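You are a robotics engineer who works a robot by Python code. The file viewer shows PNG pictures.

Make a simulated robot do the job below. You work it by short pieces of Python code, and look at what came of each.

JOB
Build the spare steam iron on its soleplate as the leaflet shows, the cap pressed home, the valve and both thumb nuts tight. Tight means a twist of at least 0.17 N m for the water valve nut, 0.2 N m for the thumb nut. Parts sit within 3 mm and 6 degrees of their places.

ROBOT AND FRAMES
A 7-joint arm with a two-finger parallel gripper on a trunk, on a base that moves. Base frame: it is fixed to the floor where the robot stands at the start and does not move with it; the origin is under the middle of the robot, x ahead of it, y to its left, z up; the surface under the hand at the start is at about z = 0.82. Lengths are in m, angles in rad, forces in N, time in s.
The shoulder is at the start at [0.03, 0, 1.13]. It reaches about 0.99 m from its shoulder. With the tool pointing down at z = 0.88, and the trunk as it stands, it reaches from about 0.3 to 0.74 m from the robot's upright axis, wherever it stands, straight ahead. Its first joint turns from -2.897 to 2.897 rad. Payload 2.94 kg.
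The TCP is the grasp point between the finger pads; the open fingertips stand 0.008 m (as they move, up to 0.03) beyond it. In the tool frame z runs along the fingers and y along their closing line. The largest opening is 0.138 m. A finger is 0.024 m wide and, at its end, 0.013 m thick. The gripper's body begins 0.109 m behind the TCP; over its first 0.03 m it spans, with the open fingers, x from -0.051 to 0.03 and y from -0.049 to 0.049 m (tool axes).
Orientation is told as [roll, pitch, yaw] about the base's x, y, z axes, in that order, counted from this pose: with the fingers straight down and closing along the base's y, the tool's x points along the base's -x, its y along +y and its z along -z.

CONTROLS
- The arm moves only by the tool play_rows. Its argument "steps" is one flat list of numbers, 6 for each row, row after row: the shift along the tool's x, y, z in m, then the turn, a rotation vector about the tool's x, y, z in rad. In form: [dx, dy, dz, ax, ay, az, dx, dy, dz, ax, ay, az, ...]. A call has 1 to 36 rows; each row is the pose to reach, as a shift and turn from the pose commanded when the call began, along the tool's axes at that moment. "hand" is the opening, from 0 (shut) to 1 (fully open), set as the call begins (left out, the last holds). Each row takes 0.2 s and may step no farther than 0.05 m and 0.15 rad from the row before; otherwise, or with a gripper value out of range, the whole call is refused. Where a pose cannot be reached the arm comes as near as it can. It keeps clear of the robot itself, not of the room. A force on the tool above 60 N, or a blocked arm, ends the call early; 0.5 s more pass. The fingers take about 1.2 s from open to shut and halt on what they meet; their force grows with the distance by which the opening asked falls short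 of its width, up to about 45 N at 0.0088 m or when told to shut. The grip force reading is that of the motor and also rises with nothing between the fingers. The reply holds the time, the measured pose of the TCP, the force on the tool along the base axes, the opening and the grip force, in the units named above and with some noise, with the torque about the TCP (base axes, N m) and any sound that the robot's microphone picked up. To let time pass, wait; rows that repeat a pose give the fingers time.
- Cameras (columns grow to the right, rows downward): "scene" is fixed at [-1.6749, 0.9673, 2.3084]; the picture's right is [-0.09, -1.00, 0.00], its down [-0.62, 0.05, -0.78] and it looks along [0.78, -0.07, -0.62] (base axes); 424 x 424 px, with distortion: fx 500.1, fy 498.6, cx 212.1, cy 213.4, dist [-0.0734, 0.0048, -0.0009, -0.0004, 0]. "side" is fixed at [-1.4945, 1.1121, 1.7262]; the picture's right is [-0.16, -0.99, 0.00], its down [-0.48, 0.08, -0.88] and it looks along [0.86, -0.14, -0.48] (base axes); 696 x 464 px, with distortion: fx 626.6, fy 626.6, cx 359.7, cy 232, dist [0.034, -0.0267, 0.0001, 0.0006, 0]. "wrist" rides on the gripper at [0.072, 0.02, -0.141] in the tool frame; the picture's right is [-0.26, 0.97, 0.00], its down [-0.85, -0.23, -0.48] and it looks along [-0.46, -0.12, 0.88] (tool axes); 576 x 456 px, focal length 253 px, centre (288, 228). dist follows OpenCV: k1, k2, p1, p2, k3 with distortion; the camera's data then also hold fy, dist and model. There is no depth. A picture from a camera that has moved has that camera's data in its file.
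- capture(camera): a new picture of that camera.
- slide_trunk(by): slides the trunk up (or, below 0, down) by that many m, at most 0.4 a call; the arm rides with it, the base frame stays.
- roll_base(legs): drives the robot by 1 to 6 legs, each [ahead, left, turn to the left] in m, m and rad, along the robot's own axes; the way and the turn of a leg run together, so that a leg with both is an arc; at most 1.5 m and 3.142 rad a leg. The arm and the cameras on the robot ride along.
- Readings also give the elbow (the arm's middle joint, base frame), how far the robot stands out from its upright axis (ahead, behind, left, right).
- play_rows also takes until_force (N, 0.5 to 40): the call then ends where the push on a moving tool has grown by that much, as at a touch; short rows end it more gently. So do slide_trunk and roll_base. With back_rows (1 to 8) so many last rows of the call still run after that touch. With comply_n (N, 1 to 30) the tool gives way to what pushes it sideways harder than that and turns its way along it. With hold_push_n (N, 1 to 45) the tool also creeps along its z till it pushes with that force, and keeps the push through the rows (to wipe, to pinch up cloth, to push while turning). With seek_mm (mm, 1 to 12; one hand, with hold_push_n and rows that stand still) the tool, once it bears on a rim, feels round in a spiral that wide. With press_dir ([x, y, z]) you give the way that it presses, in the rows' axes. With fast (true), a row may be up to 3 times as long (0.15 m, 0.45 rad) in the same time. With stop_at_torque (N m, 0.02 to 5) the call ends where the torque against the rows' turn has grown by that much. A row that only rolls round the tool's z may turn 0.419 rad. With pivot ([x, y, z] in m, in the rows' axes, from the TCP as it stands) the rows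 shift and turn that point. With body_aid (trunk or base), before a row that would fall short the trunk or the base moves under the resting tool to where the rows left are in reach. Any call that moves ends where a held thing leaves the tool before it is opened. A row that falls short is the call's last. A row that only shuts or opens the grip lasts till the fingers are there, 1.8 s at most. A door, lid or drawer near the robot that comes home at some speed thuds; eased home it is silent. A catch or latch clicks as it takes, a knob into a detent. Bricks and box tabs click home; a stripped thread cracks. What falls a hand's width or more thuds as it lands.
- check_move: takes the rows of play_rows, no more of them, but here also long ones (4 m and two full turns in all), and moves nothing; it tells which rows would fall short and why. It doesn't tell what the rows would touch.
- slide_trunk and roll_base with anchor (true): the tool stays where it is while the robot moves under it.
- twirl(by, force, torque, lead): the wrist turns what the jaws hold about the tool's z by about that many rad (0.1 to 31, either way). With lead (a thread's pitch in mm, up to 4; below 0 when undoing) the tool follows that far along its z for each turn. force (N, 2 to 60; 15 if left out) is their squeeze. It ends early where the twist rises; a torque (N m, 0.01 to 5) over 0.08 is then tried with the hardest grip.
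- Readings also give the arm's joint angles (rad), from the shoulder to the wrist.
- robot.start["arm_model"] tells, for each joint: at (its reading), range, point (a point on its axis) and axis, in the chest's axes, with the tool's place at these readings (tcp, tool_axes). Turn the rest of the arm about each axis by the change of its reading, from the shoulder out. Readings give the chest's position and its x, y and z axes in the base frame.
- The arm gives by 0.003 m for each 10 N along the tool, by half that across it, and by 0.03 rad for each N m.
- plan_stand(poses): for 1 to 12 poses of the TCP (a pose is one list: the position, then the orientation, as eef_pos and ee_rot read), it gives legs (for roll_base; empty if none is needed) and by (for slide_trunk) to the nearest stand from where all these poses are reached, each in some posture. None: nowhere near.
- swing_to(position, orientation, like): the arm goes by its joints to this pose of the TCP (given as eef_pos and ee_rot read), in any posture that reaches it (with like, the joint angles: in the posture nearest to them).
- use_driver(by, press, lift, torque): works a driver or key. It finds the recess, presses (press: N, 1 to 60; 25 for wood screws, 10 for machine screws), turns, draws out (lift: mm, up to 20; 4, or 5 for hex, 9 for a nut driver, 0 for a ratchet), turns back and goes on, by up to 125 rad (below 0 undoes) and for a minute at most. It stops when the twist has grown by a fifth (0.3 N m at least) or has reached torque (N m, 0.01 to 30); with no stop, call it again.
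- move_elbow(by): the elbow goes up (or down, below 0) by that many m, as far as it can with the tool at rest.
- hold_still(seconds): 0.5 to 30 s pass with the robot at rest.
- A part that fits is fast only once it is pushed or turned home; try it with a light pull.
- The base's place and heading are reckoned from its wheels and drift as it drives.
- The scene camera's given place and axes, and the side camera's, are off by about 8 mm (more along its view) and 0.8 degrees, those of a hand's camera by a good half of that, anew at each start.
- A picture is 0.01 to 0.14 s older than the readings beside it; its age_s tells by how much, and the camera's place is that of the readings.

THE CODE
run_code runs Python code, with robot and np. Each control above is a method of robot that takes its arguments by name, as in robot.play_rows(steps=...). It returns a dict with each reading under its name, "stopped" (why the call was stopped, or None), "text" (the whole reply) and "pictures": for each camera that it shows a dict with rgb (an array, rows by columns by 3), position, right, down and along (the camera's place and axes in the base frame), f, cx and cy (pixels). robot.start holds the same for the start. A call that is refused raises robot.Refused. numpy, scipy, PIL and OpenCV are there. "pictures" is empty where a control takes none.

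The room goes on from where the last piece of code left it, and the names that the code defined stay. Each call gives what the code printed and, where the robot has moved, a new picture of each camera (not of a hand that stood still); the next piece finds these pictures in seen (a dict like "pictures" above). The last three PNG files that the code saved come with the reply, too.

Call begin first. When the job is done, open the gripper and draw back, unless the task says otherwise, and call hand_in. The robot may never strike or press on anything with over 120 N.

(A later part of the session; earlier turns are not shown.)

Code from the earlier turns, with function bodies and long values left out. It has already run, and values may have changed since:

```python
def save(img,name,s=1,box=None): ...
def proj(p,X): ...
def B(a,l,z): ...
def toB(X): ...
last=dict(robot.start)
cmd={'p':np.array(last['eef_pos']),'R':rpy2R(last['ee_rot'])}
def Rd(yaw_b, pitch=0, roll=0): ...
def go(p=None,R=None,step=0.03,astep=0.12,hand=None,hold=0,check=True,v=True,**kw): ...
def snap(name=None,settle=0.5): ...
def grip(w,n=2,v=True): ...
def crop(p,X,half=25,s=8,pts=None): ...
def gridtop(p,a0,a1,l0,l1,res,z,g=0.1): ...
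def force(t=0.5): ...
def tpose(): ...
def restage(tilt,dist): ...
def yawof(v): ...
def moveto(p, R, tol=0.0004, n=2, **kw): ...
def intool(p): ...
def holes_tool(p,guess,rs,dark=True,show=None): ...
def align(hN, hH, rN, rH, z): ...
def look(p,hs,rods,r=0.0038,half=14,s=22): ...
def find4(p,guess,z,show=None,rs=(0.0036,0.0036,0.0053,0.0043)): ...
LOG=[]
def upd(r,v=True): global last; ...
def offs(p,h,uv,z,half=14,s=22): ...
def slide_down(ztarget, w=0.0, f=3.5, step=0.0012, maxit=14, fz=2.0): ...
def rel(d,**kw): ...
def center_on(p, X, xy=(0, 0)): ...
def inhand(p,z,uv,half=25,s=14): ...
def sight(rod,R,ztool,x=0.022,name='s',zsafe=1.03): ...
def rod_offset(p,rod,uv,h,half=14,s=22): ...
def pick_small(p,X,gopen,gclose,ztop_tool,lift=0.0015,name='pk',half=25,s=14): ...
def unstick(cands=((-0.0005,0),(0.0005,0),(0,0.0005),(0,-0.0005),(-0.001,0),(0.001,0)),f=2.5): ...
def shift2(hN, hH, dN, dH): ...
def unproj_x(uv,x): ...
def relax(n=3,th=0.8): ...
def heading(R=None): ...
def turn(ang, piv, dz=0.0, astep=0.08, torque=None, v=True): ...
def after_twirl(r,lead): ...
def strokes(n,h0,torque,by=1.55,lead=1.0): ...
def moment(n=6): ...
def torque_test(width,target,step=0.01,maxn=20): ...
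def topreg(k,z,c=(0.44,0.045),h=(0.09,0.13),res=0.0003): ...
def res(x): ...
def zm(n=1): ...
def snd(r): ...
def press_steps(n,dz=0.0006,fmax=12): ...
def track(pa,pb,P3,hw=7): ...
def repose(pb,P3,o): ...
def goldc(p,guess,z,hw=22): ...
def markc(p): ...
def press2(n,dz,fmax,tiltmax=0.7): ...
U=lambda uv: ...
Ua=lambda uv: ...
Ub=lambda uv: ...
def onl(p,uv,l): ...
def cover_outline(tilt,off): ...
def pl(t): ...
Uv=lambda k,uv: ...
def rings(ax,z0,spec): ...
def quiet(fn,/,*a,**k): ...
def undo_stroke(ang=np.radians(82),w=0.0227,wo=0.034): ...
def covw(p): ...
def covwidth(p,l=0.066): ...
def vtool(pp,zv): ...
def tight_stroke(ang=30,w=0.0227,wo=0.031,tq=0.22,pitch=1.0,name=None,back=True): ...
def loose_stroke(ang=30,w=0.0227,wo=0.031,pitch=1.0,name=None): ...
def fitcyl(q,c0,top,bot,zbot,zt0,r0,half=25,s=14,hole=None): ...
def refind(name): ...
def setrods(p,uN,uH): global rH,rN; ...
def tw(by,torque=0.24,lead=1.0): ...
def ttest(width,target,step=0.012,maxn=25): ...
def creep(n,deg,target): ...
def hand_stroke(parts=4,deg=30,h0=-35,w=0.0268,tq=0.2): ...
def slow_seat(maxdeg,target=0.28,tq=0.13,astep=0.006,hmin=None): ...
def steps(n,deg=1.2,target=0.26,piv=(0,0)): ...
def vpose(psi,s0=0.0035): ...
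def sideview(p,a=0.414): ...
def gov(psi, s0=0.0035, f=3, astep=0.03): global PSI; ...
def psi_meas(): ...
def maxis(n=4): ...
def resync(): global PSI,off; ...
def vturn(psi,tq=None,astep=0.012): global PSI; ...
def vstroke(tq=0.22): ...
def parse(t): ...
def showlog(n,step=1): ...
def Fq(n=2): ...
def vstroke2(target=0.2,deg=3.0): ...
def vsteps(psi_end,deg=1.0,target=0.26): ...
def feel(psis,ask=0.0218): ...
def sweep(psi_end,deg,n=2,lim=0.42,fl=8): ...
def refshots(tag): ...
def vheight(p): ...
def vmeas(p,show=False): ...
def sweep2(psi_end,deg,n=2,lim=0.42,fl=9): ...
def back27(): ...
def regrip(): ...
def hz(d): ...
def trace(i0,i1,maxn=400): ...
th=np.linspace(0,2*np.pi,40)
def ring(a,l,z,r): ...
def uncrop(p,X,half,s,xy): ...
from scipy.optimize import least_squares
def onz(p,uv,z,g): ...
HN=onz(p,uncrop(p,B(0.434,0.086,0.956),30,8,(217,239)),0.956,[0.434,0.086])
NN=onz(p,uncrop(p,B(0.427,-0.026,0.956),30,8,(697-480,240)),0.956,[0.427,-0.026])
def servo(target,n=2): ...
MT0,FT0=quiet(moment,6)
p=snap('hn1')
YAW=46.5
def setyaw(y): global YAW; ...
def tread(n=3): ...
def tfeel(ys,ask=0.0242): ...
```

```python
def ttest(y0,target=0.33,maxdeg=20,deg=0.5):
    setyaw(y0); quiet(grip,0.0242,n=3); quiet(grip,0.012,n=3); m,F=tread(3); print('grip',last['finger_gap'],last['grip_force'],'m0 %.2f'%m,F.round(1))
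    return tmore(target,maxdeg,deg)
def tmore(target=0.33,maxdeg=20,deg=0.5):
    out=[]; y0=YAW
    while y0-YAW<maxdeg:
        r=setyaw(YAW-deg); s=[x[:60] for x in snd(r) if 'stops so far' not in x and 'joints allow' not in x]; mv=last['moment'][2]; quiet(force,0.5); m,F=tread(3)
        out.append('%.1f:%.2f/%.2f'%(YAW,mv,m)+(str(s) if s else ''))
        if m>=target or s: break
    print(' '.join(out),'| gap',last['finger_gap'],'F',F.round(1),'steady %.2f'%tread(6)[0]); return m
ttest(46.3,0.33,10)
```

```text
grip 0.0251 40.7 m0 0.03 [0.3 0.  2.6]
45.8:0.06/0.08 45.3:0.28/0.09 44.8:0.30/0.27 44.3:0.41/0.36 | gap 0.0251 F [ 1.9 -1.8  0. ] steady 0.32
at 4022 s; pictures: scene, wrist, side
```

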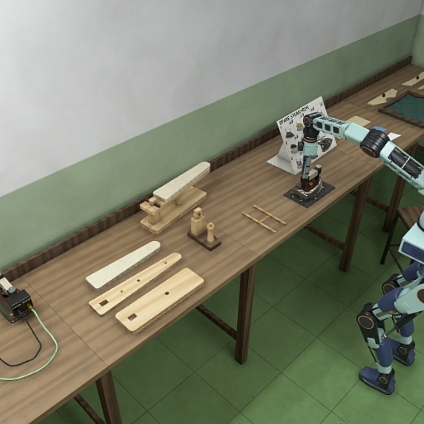

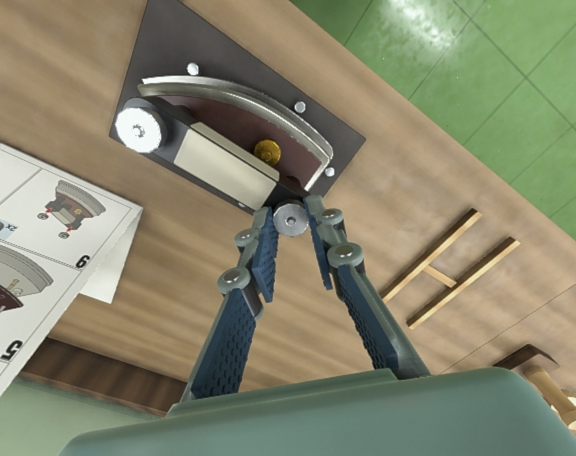

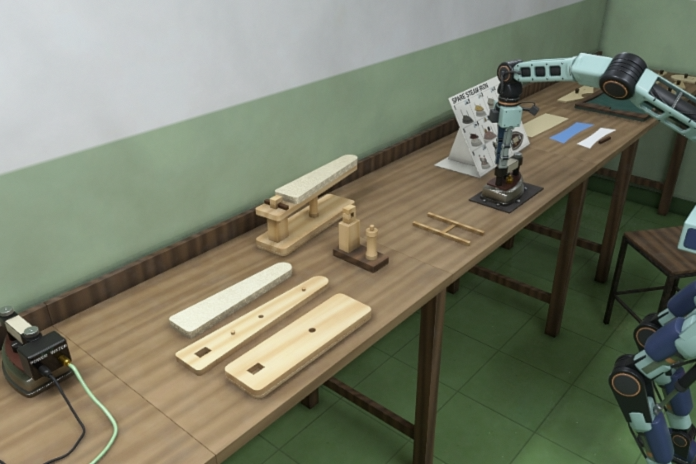

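```python
tmore(0.38,0.45,0.45)
quiet(grip,0.040,n=3); print(tread(2))
quiet(go,cmd['p']+np.array([0,0,0.035]),step=0.01)
quiet(go,cmd['p']+B(NN[0],NN[1],0)-B(HN[0],HN[1],0),Rd(50,0),step=0.02); YAW=50
quiet(go,cmd['p']-np.array([0,0,0.016]),step=0.01); servo(B(NN[0],NN[1],0.995))
p=snap('nn0'); save(crop(p,B(NN[0],NN[1],0.956),30,8,[ring(NN[0],NN[1],0.956,0.0135),B(NN[0],NN[1],0.956)]),'a.png'); print(last['joint angles'])
```

```text
43.8:0.52/0.47 | gap 0.0251 F [ 0.2 -0.3  0. ] steady 0.44
(np.float64(-0.021666666666666667), array([-0.1095,  0.0484, -0.16  ]))
err [ 0.0015  0.0002 -0.0017]
   ! 4034.6 stops so far: 2
[-0.201, 0.99, -0.799, 1.014, -2.477, -1.367, 1.796]
at 4035 s; pictures: scene, wrist, side, a.png
```

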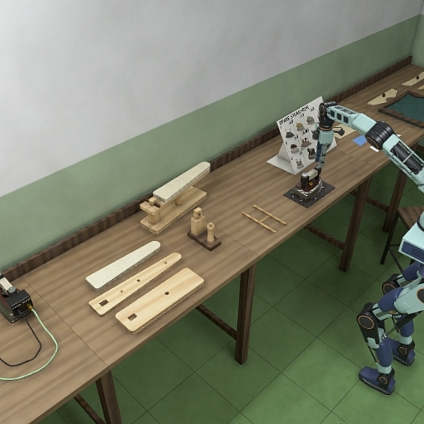

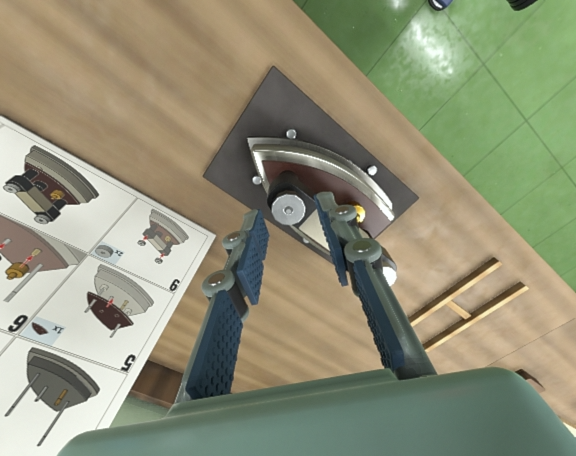

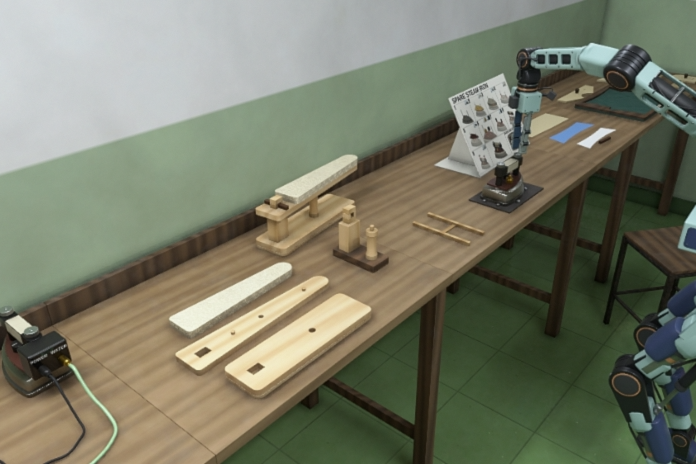

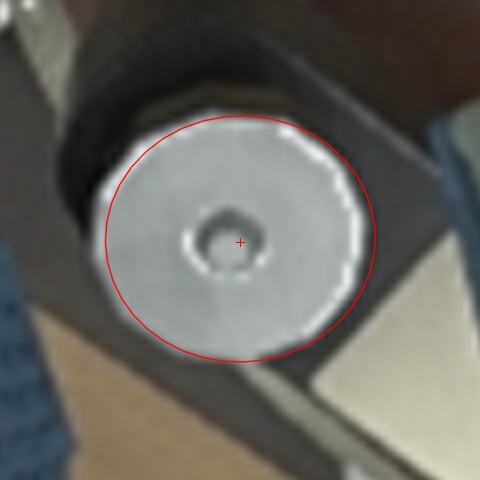

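```python
NN=onz(p,uncrop(p,B(NN[0],NN[1],0.956),30,8,(228,239)),0.956,NN); print(NN)
tp=quiet(tpose)[0]; e=B(NN[0],NN[1],0.9765)-tp
quiet(go,cmd['p']+np.array([e[0],e[1],0]),hold=1)
MT0,FT0=quiet(moment,6)
r=go(cmd['p']+np.array([0,0,e[2]]),step=0.004,until_force=4); print(toB(quiet(tpose)[0]).round(4))
tfeel([50,46,54])
```

```text
[ 0.428  -0.0294]
t=4039.8 B [ 0.4295 -0.027   0.975 ] rpy [ 0.003 -0.005  1.575] F [-0.3, 0.0, 0.9] M [-0.01, 0.01, -0.03] gap 0.0401 gf 0.0 stop: None
   > joints allow a turn about the tool's z of: [1.222, -4.887]
   > stops so far: 2
[ 0.4296 -0.027   0.9754]
50: hz -269.8 gap 0.0253 gf 3.0 m -0.00 F [-0.7  0.2 -0.2]
46: hz 86.1 gap 0.0256 gf 6.2 m 0.02 F [-1.2  0.7  0.1]
54: hz -266.0 gap 0.0257 gf 4.7 m -0.03 F [ 1.1 -0.9  0. ]
at 4051 s; pictures: scene, wrist, side
```

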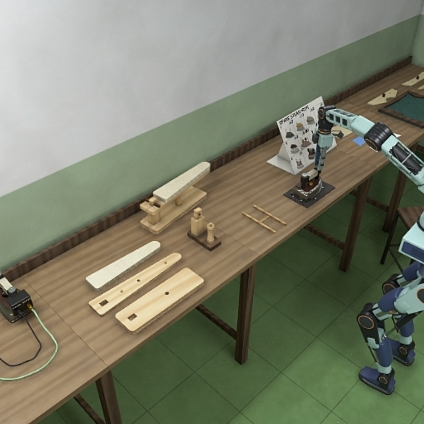

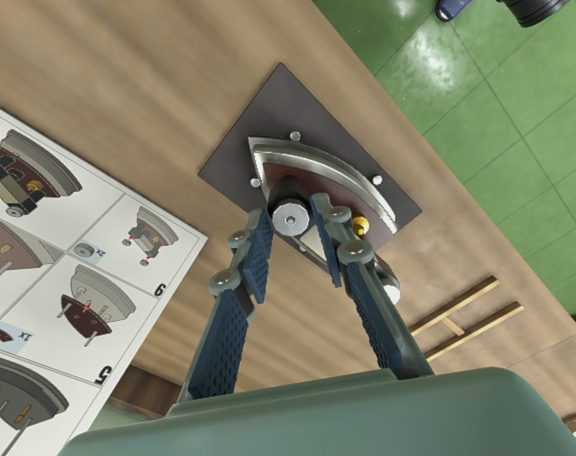

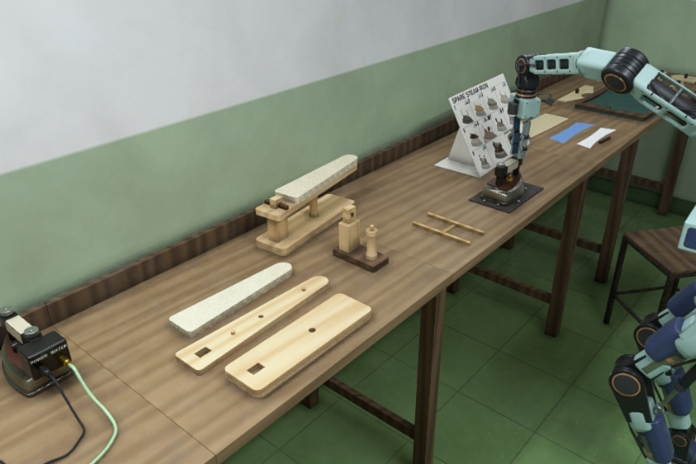

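```python
ttest(49.8,0.33,10)
```

```text
grip 0.0248 40.7 m0 0.01 [-0.3  0.6  0.1]
49.3:0.15/0.09 48.8:0.24/0.08 48.3:0.18/0.10 47.8:0.21/0.10 47.3:0.33/0.27 46.8:0.34/0.32 46.3:0.49/0.41 | gap 0.0251 F [-1.8  0.1 -3.4] steady 0.38
at 4076 s; pictures: scene, wrist, side
```

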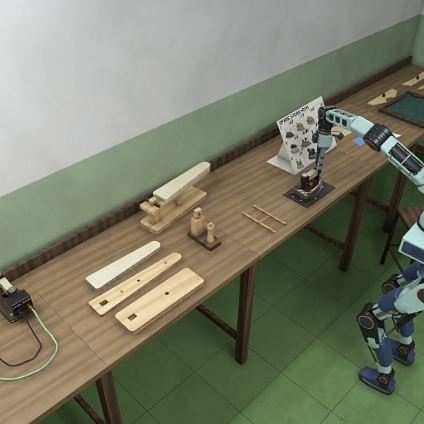

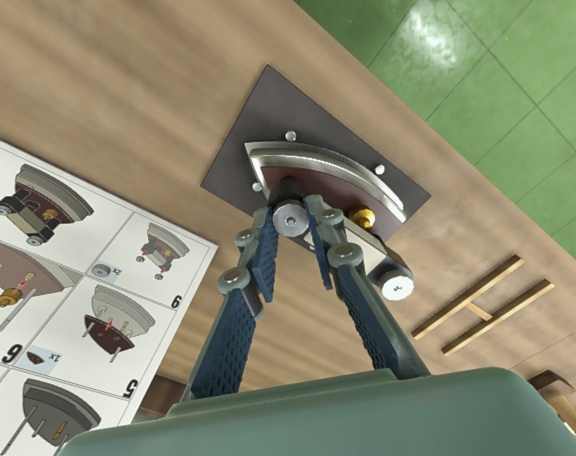

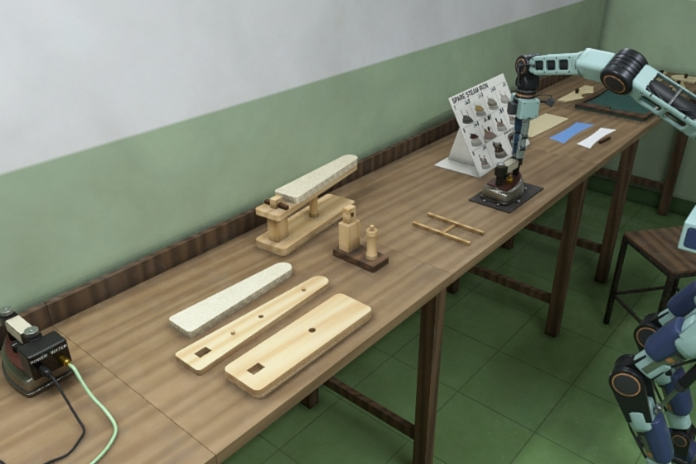

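```python
quiet(grip,0.045,n=3); print(tread(2))
quiet(go,cmd['p']+np.array([0,0,0.04]),step=0.01)
quiet(grip,0.138,n=5)
quiet(go,B(0.46,0.02,1.07),Rd(10,0),step=0.02); p=snap('fin_top')
save(gridtop(p,0.35,0.51,-0.10,0.15,0.0002,0.90,0.05),'a.png')
quiet(go,B(0.30,0.03,1.14),Rd(10,0),step=0.02); print(last['joint angles'],last['elbow'])
s0=robot.start['pictures']['side']['rgb']; s1=robot.capture(camera='side')['pictures']['side']['rgb']
save(np.vstack([s0[30:330,300:696],s1[30:330,300:696]]),'b.png',s=2.5)
c0=robot.start['pictures']['scene']['rgb']; c1=robot.capture(camera='scene')['pictures']['scene']['rgb']
save(np.hstack([c0,c1]),'c.png',s=2)
print([ (i,[x for x in l.split('\n') if 'heard' in x]) for i,l in enumerate(LOG) if 'heard' in l])
```

```text
(np.float64(-0.013333333333333334), array([ 0.1487,  0.1668, -0.1867]))
   ! 4084.1 stops so far: 2
[-0.695, 0.642, -1.243, 1.45, -2.529, -1.475, 2.426] [-0.1344, 0.1351, 1.4197]
[(878, ['heard: snap']), (1030, ['heard: pop']), (1092, ['heard: snap'])]
at 4086 s; pictures: scene, wrist, side, a.png, b.png, c.png
```

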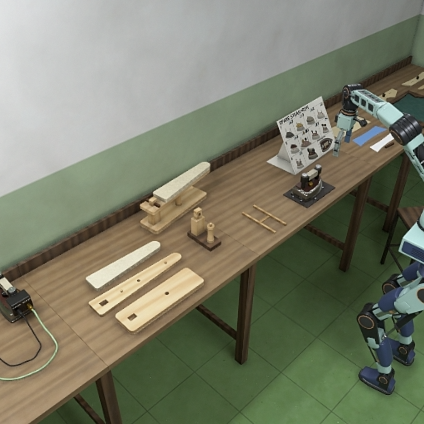

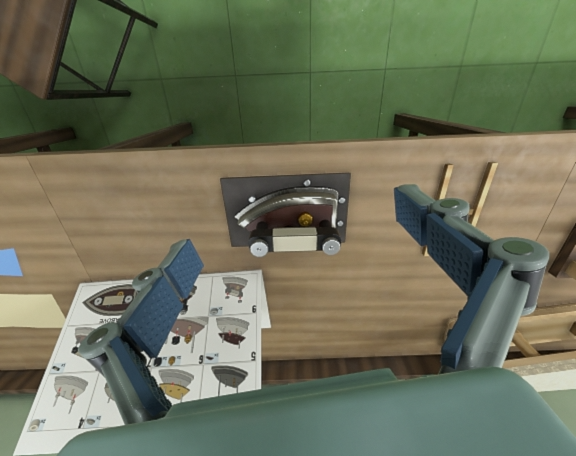

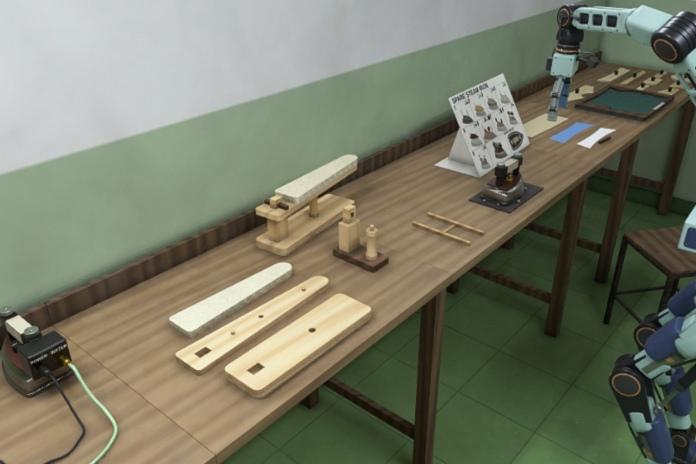

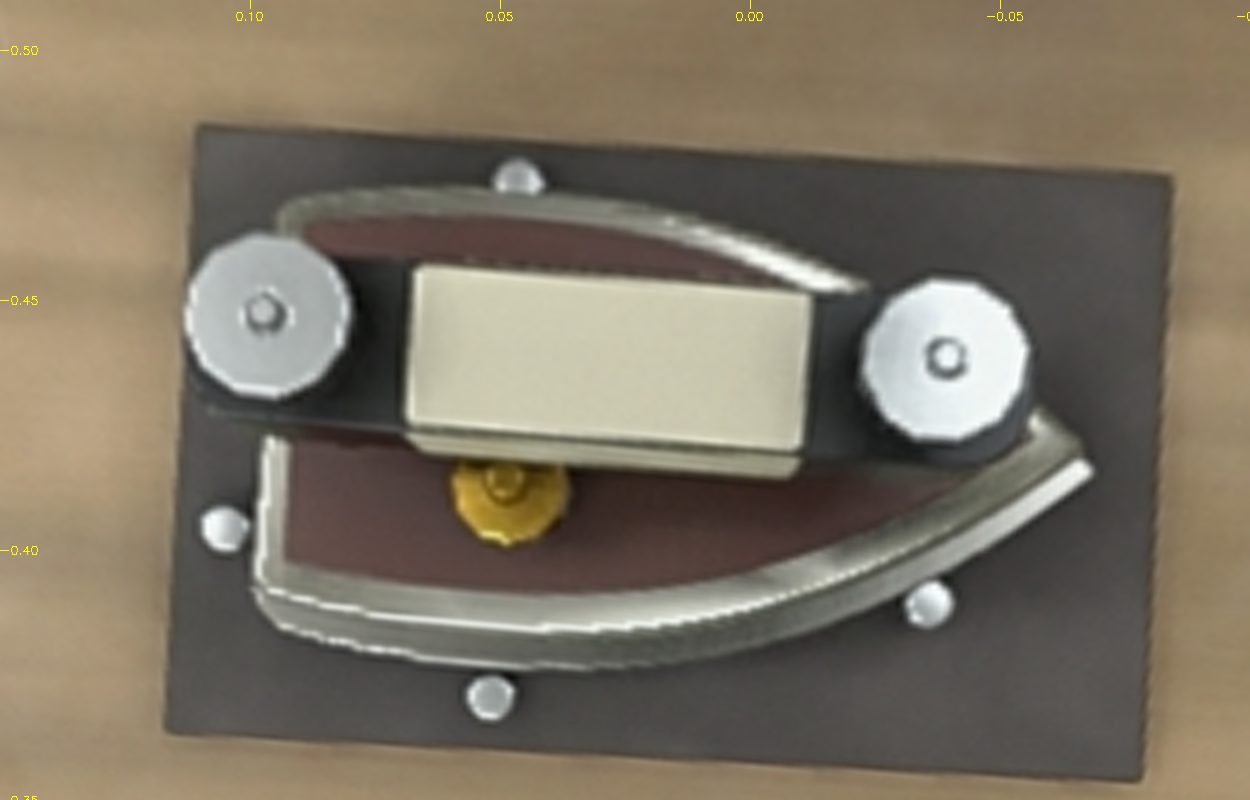

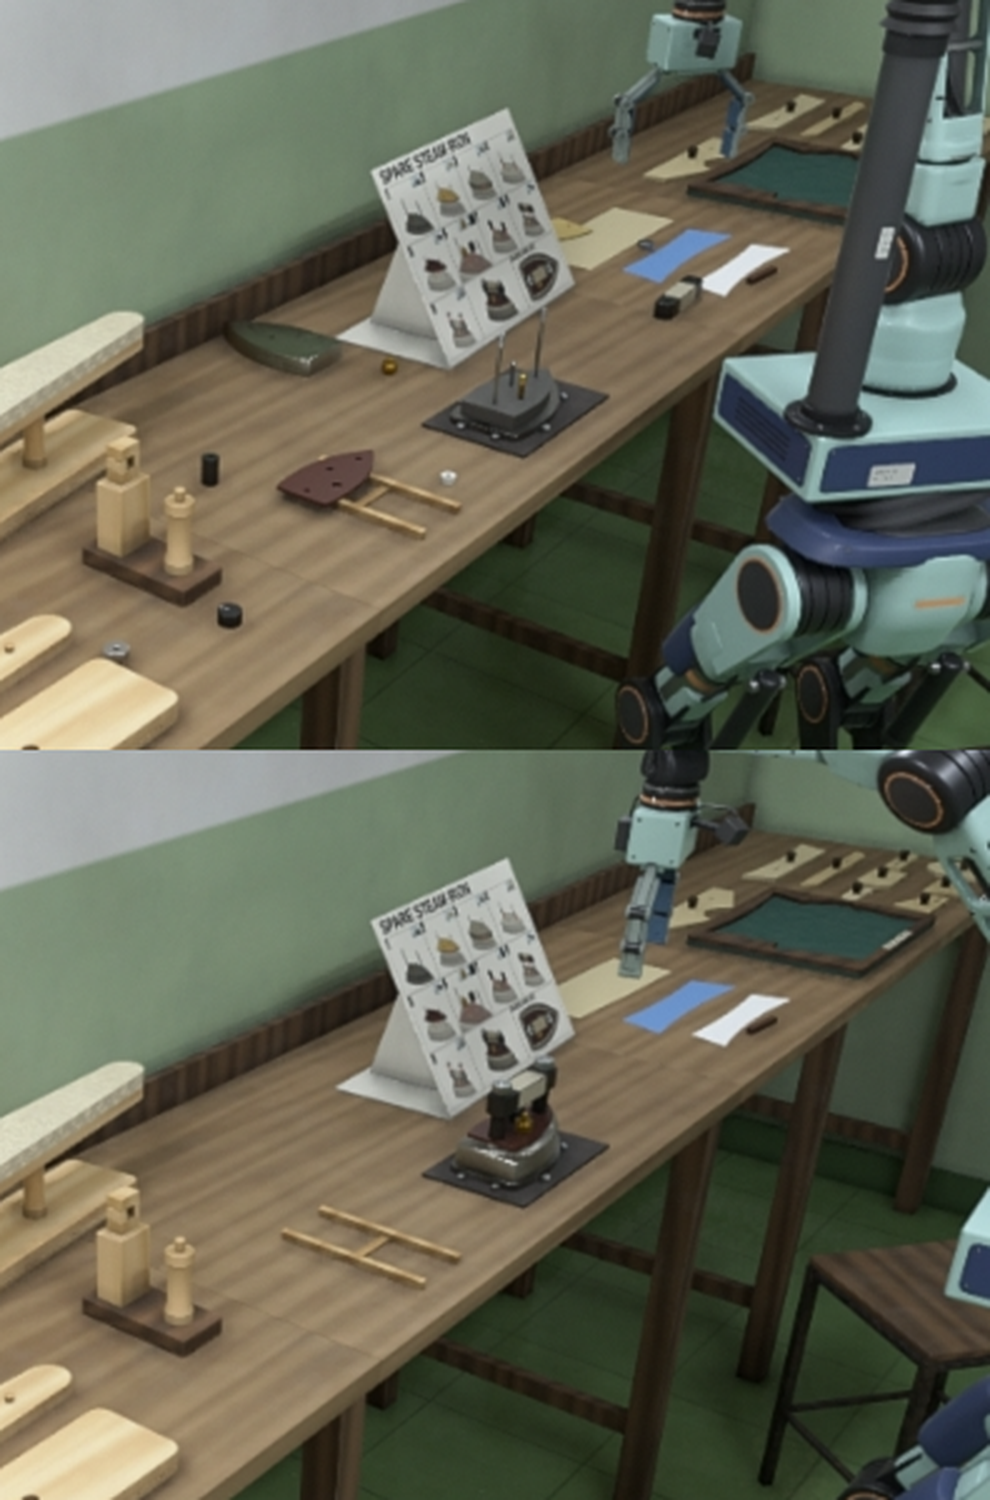

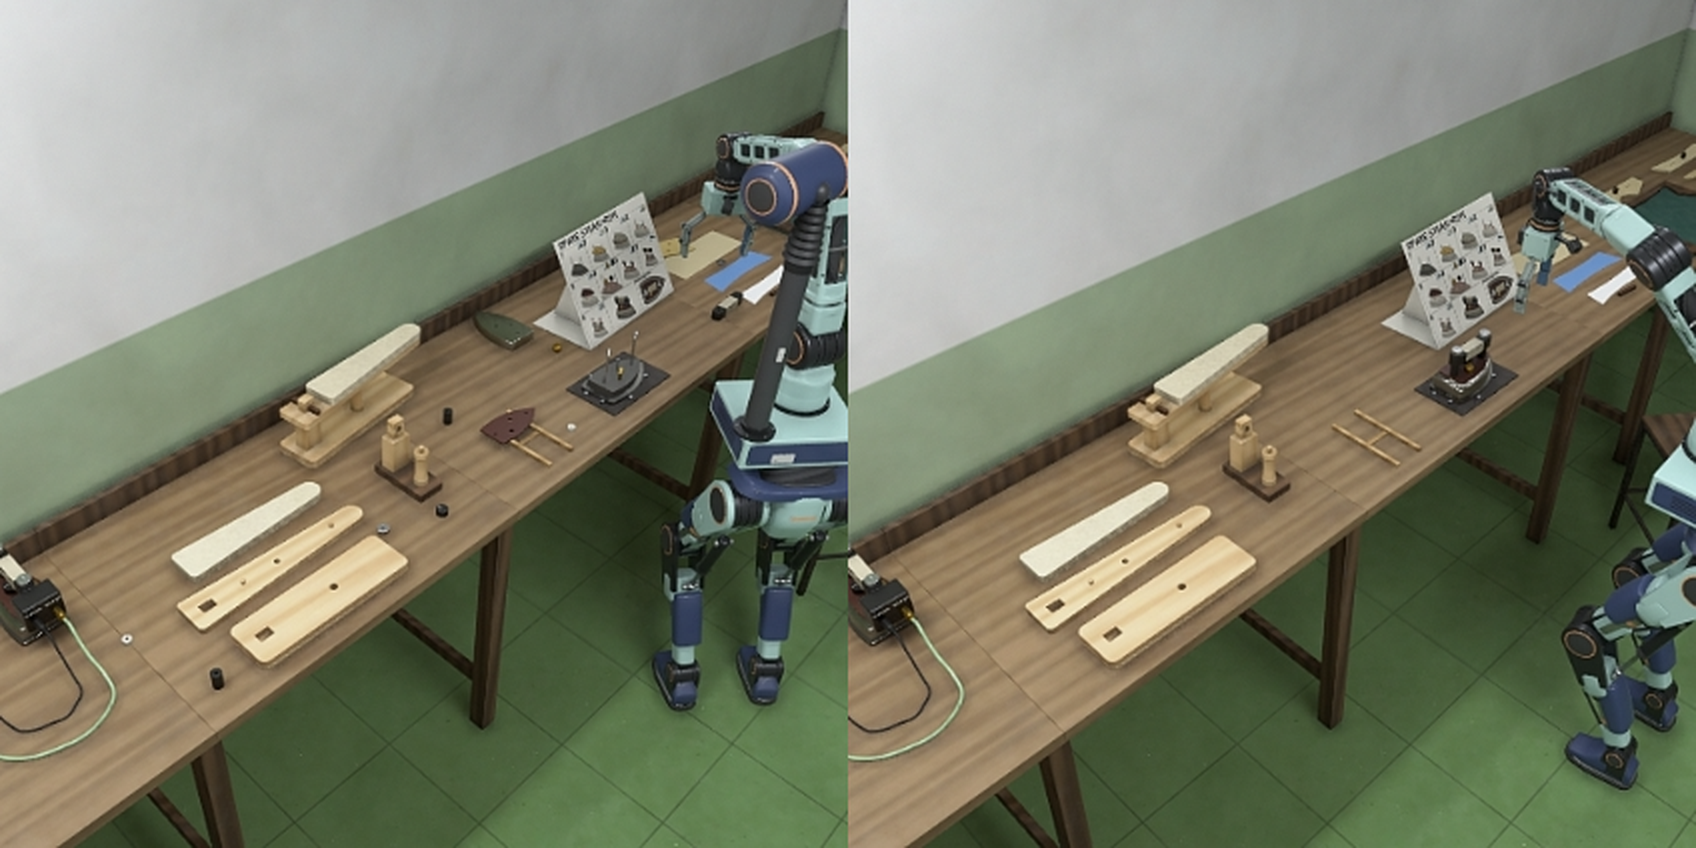

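```python
r=go(B(0.22,0.03,1.17),Rd(10,0),step=0.02); print(last['elbow'],last['finger_gap']); r=robot.hold_still(seconds=2); print([x for x in r['text'].split('\n') if 'heard' in x])
```

```text
t=4087.7 B [0.22   0.0252 1.1688] rpy [ 0.006 -0.005  0.877] F [0.1, -0.6, -0.4] M [0.05, 0.03, -0.02] gap 0.1381 gf 0.0 stop: None
   > joints allow a turn about the tool's z of: [1.047, -5.585]
   > stops so far: 2
[-0.197, 0.1169, 1.4375] 0.1381
[]
at 4090 s; pictures: scene, wrist, side
```

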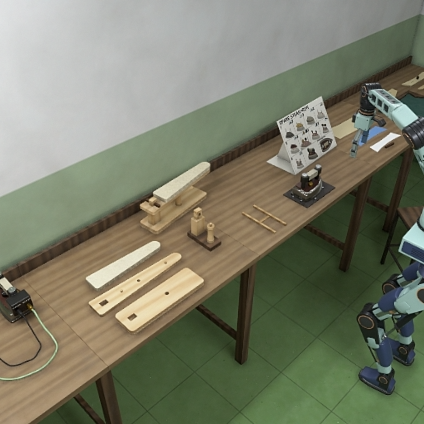

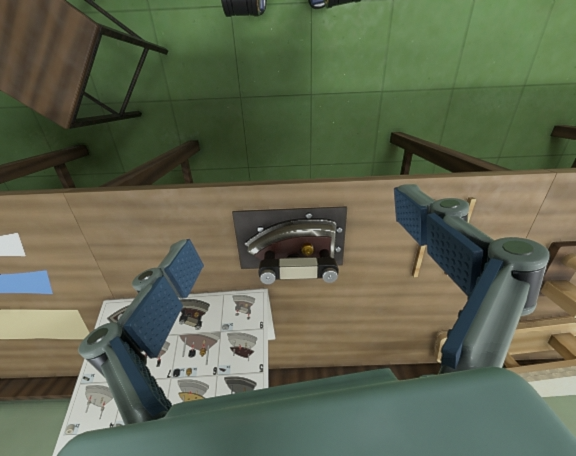

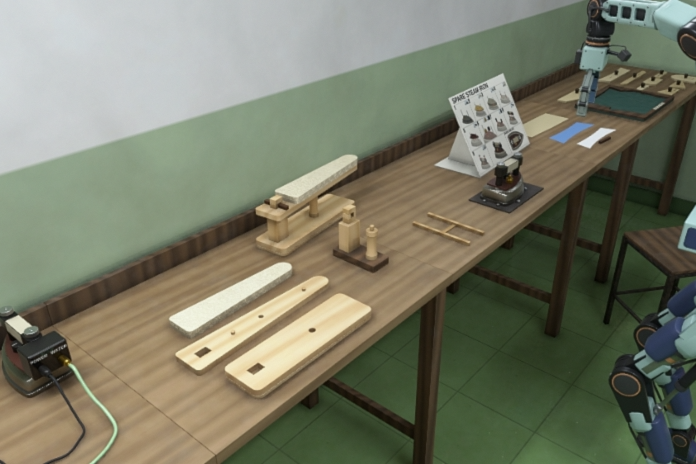

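Request:
hand_in()

```text
Handed in.
```

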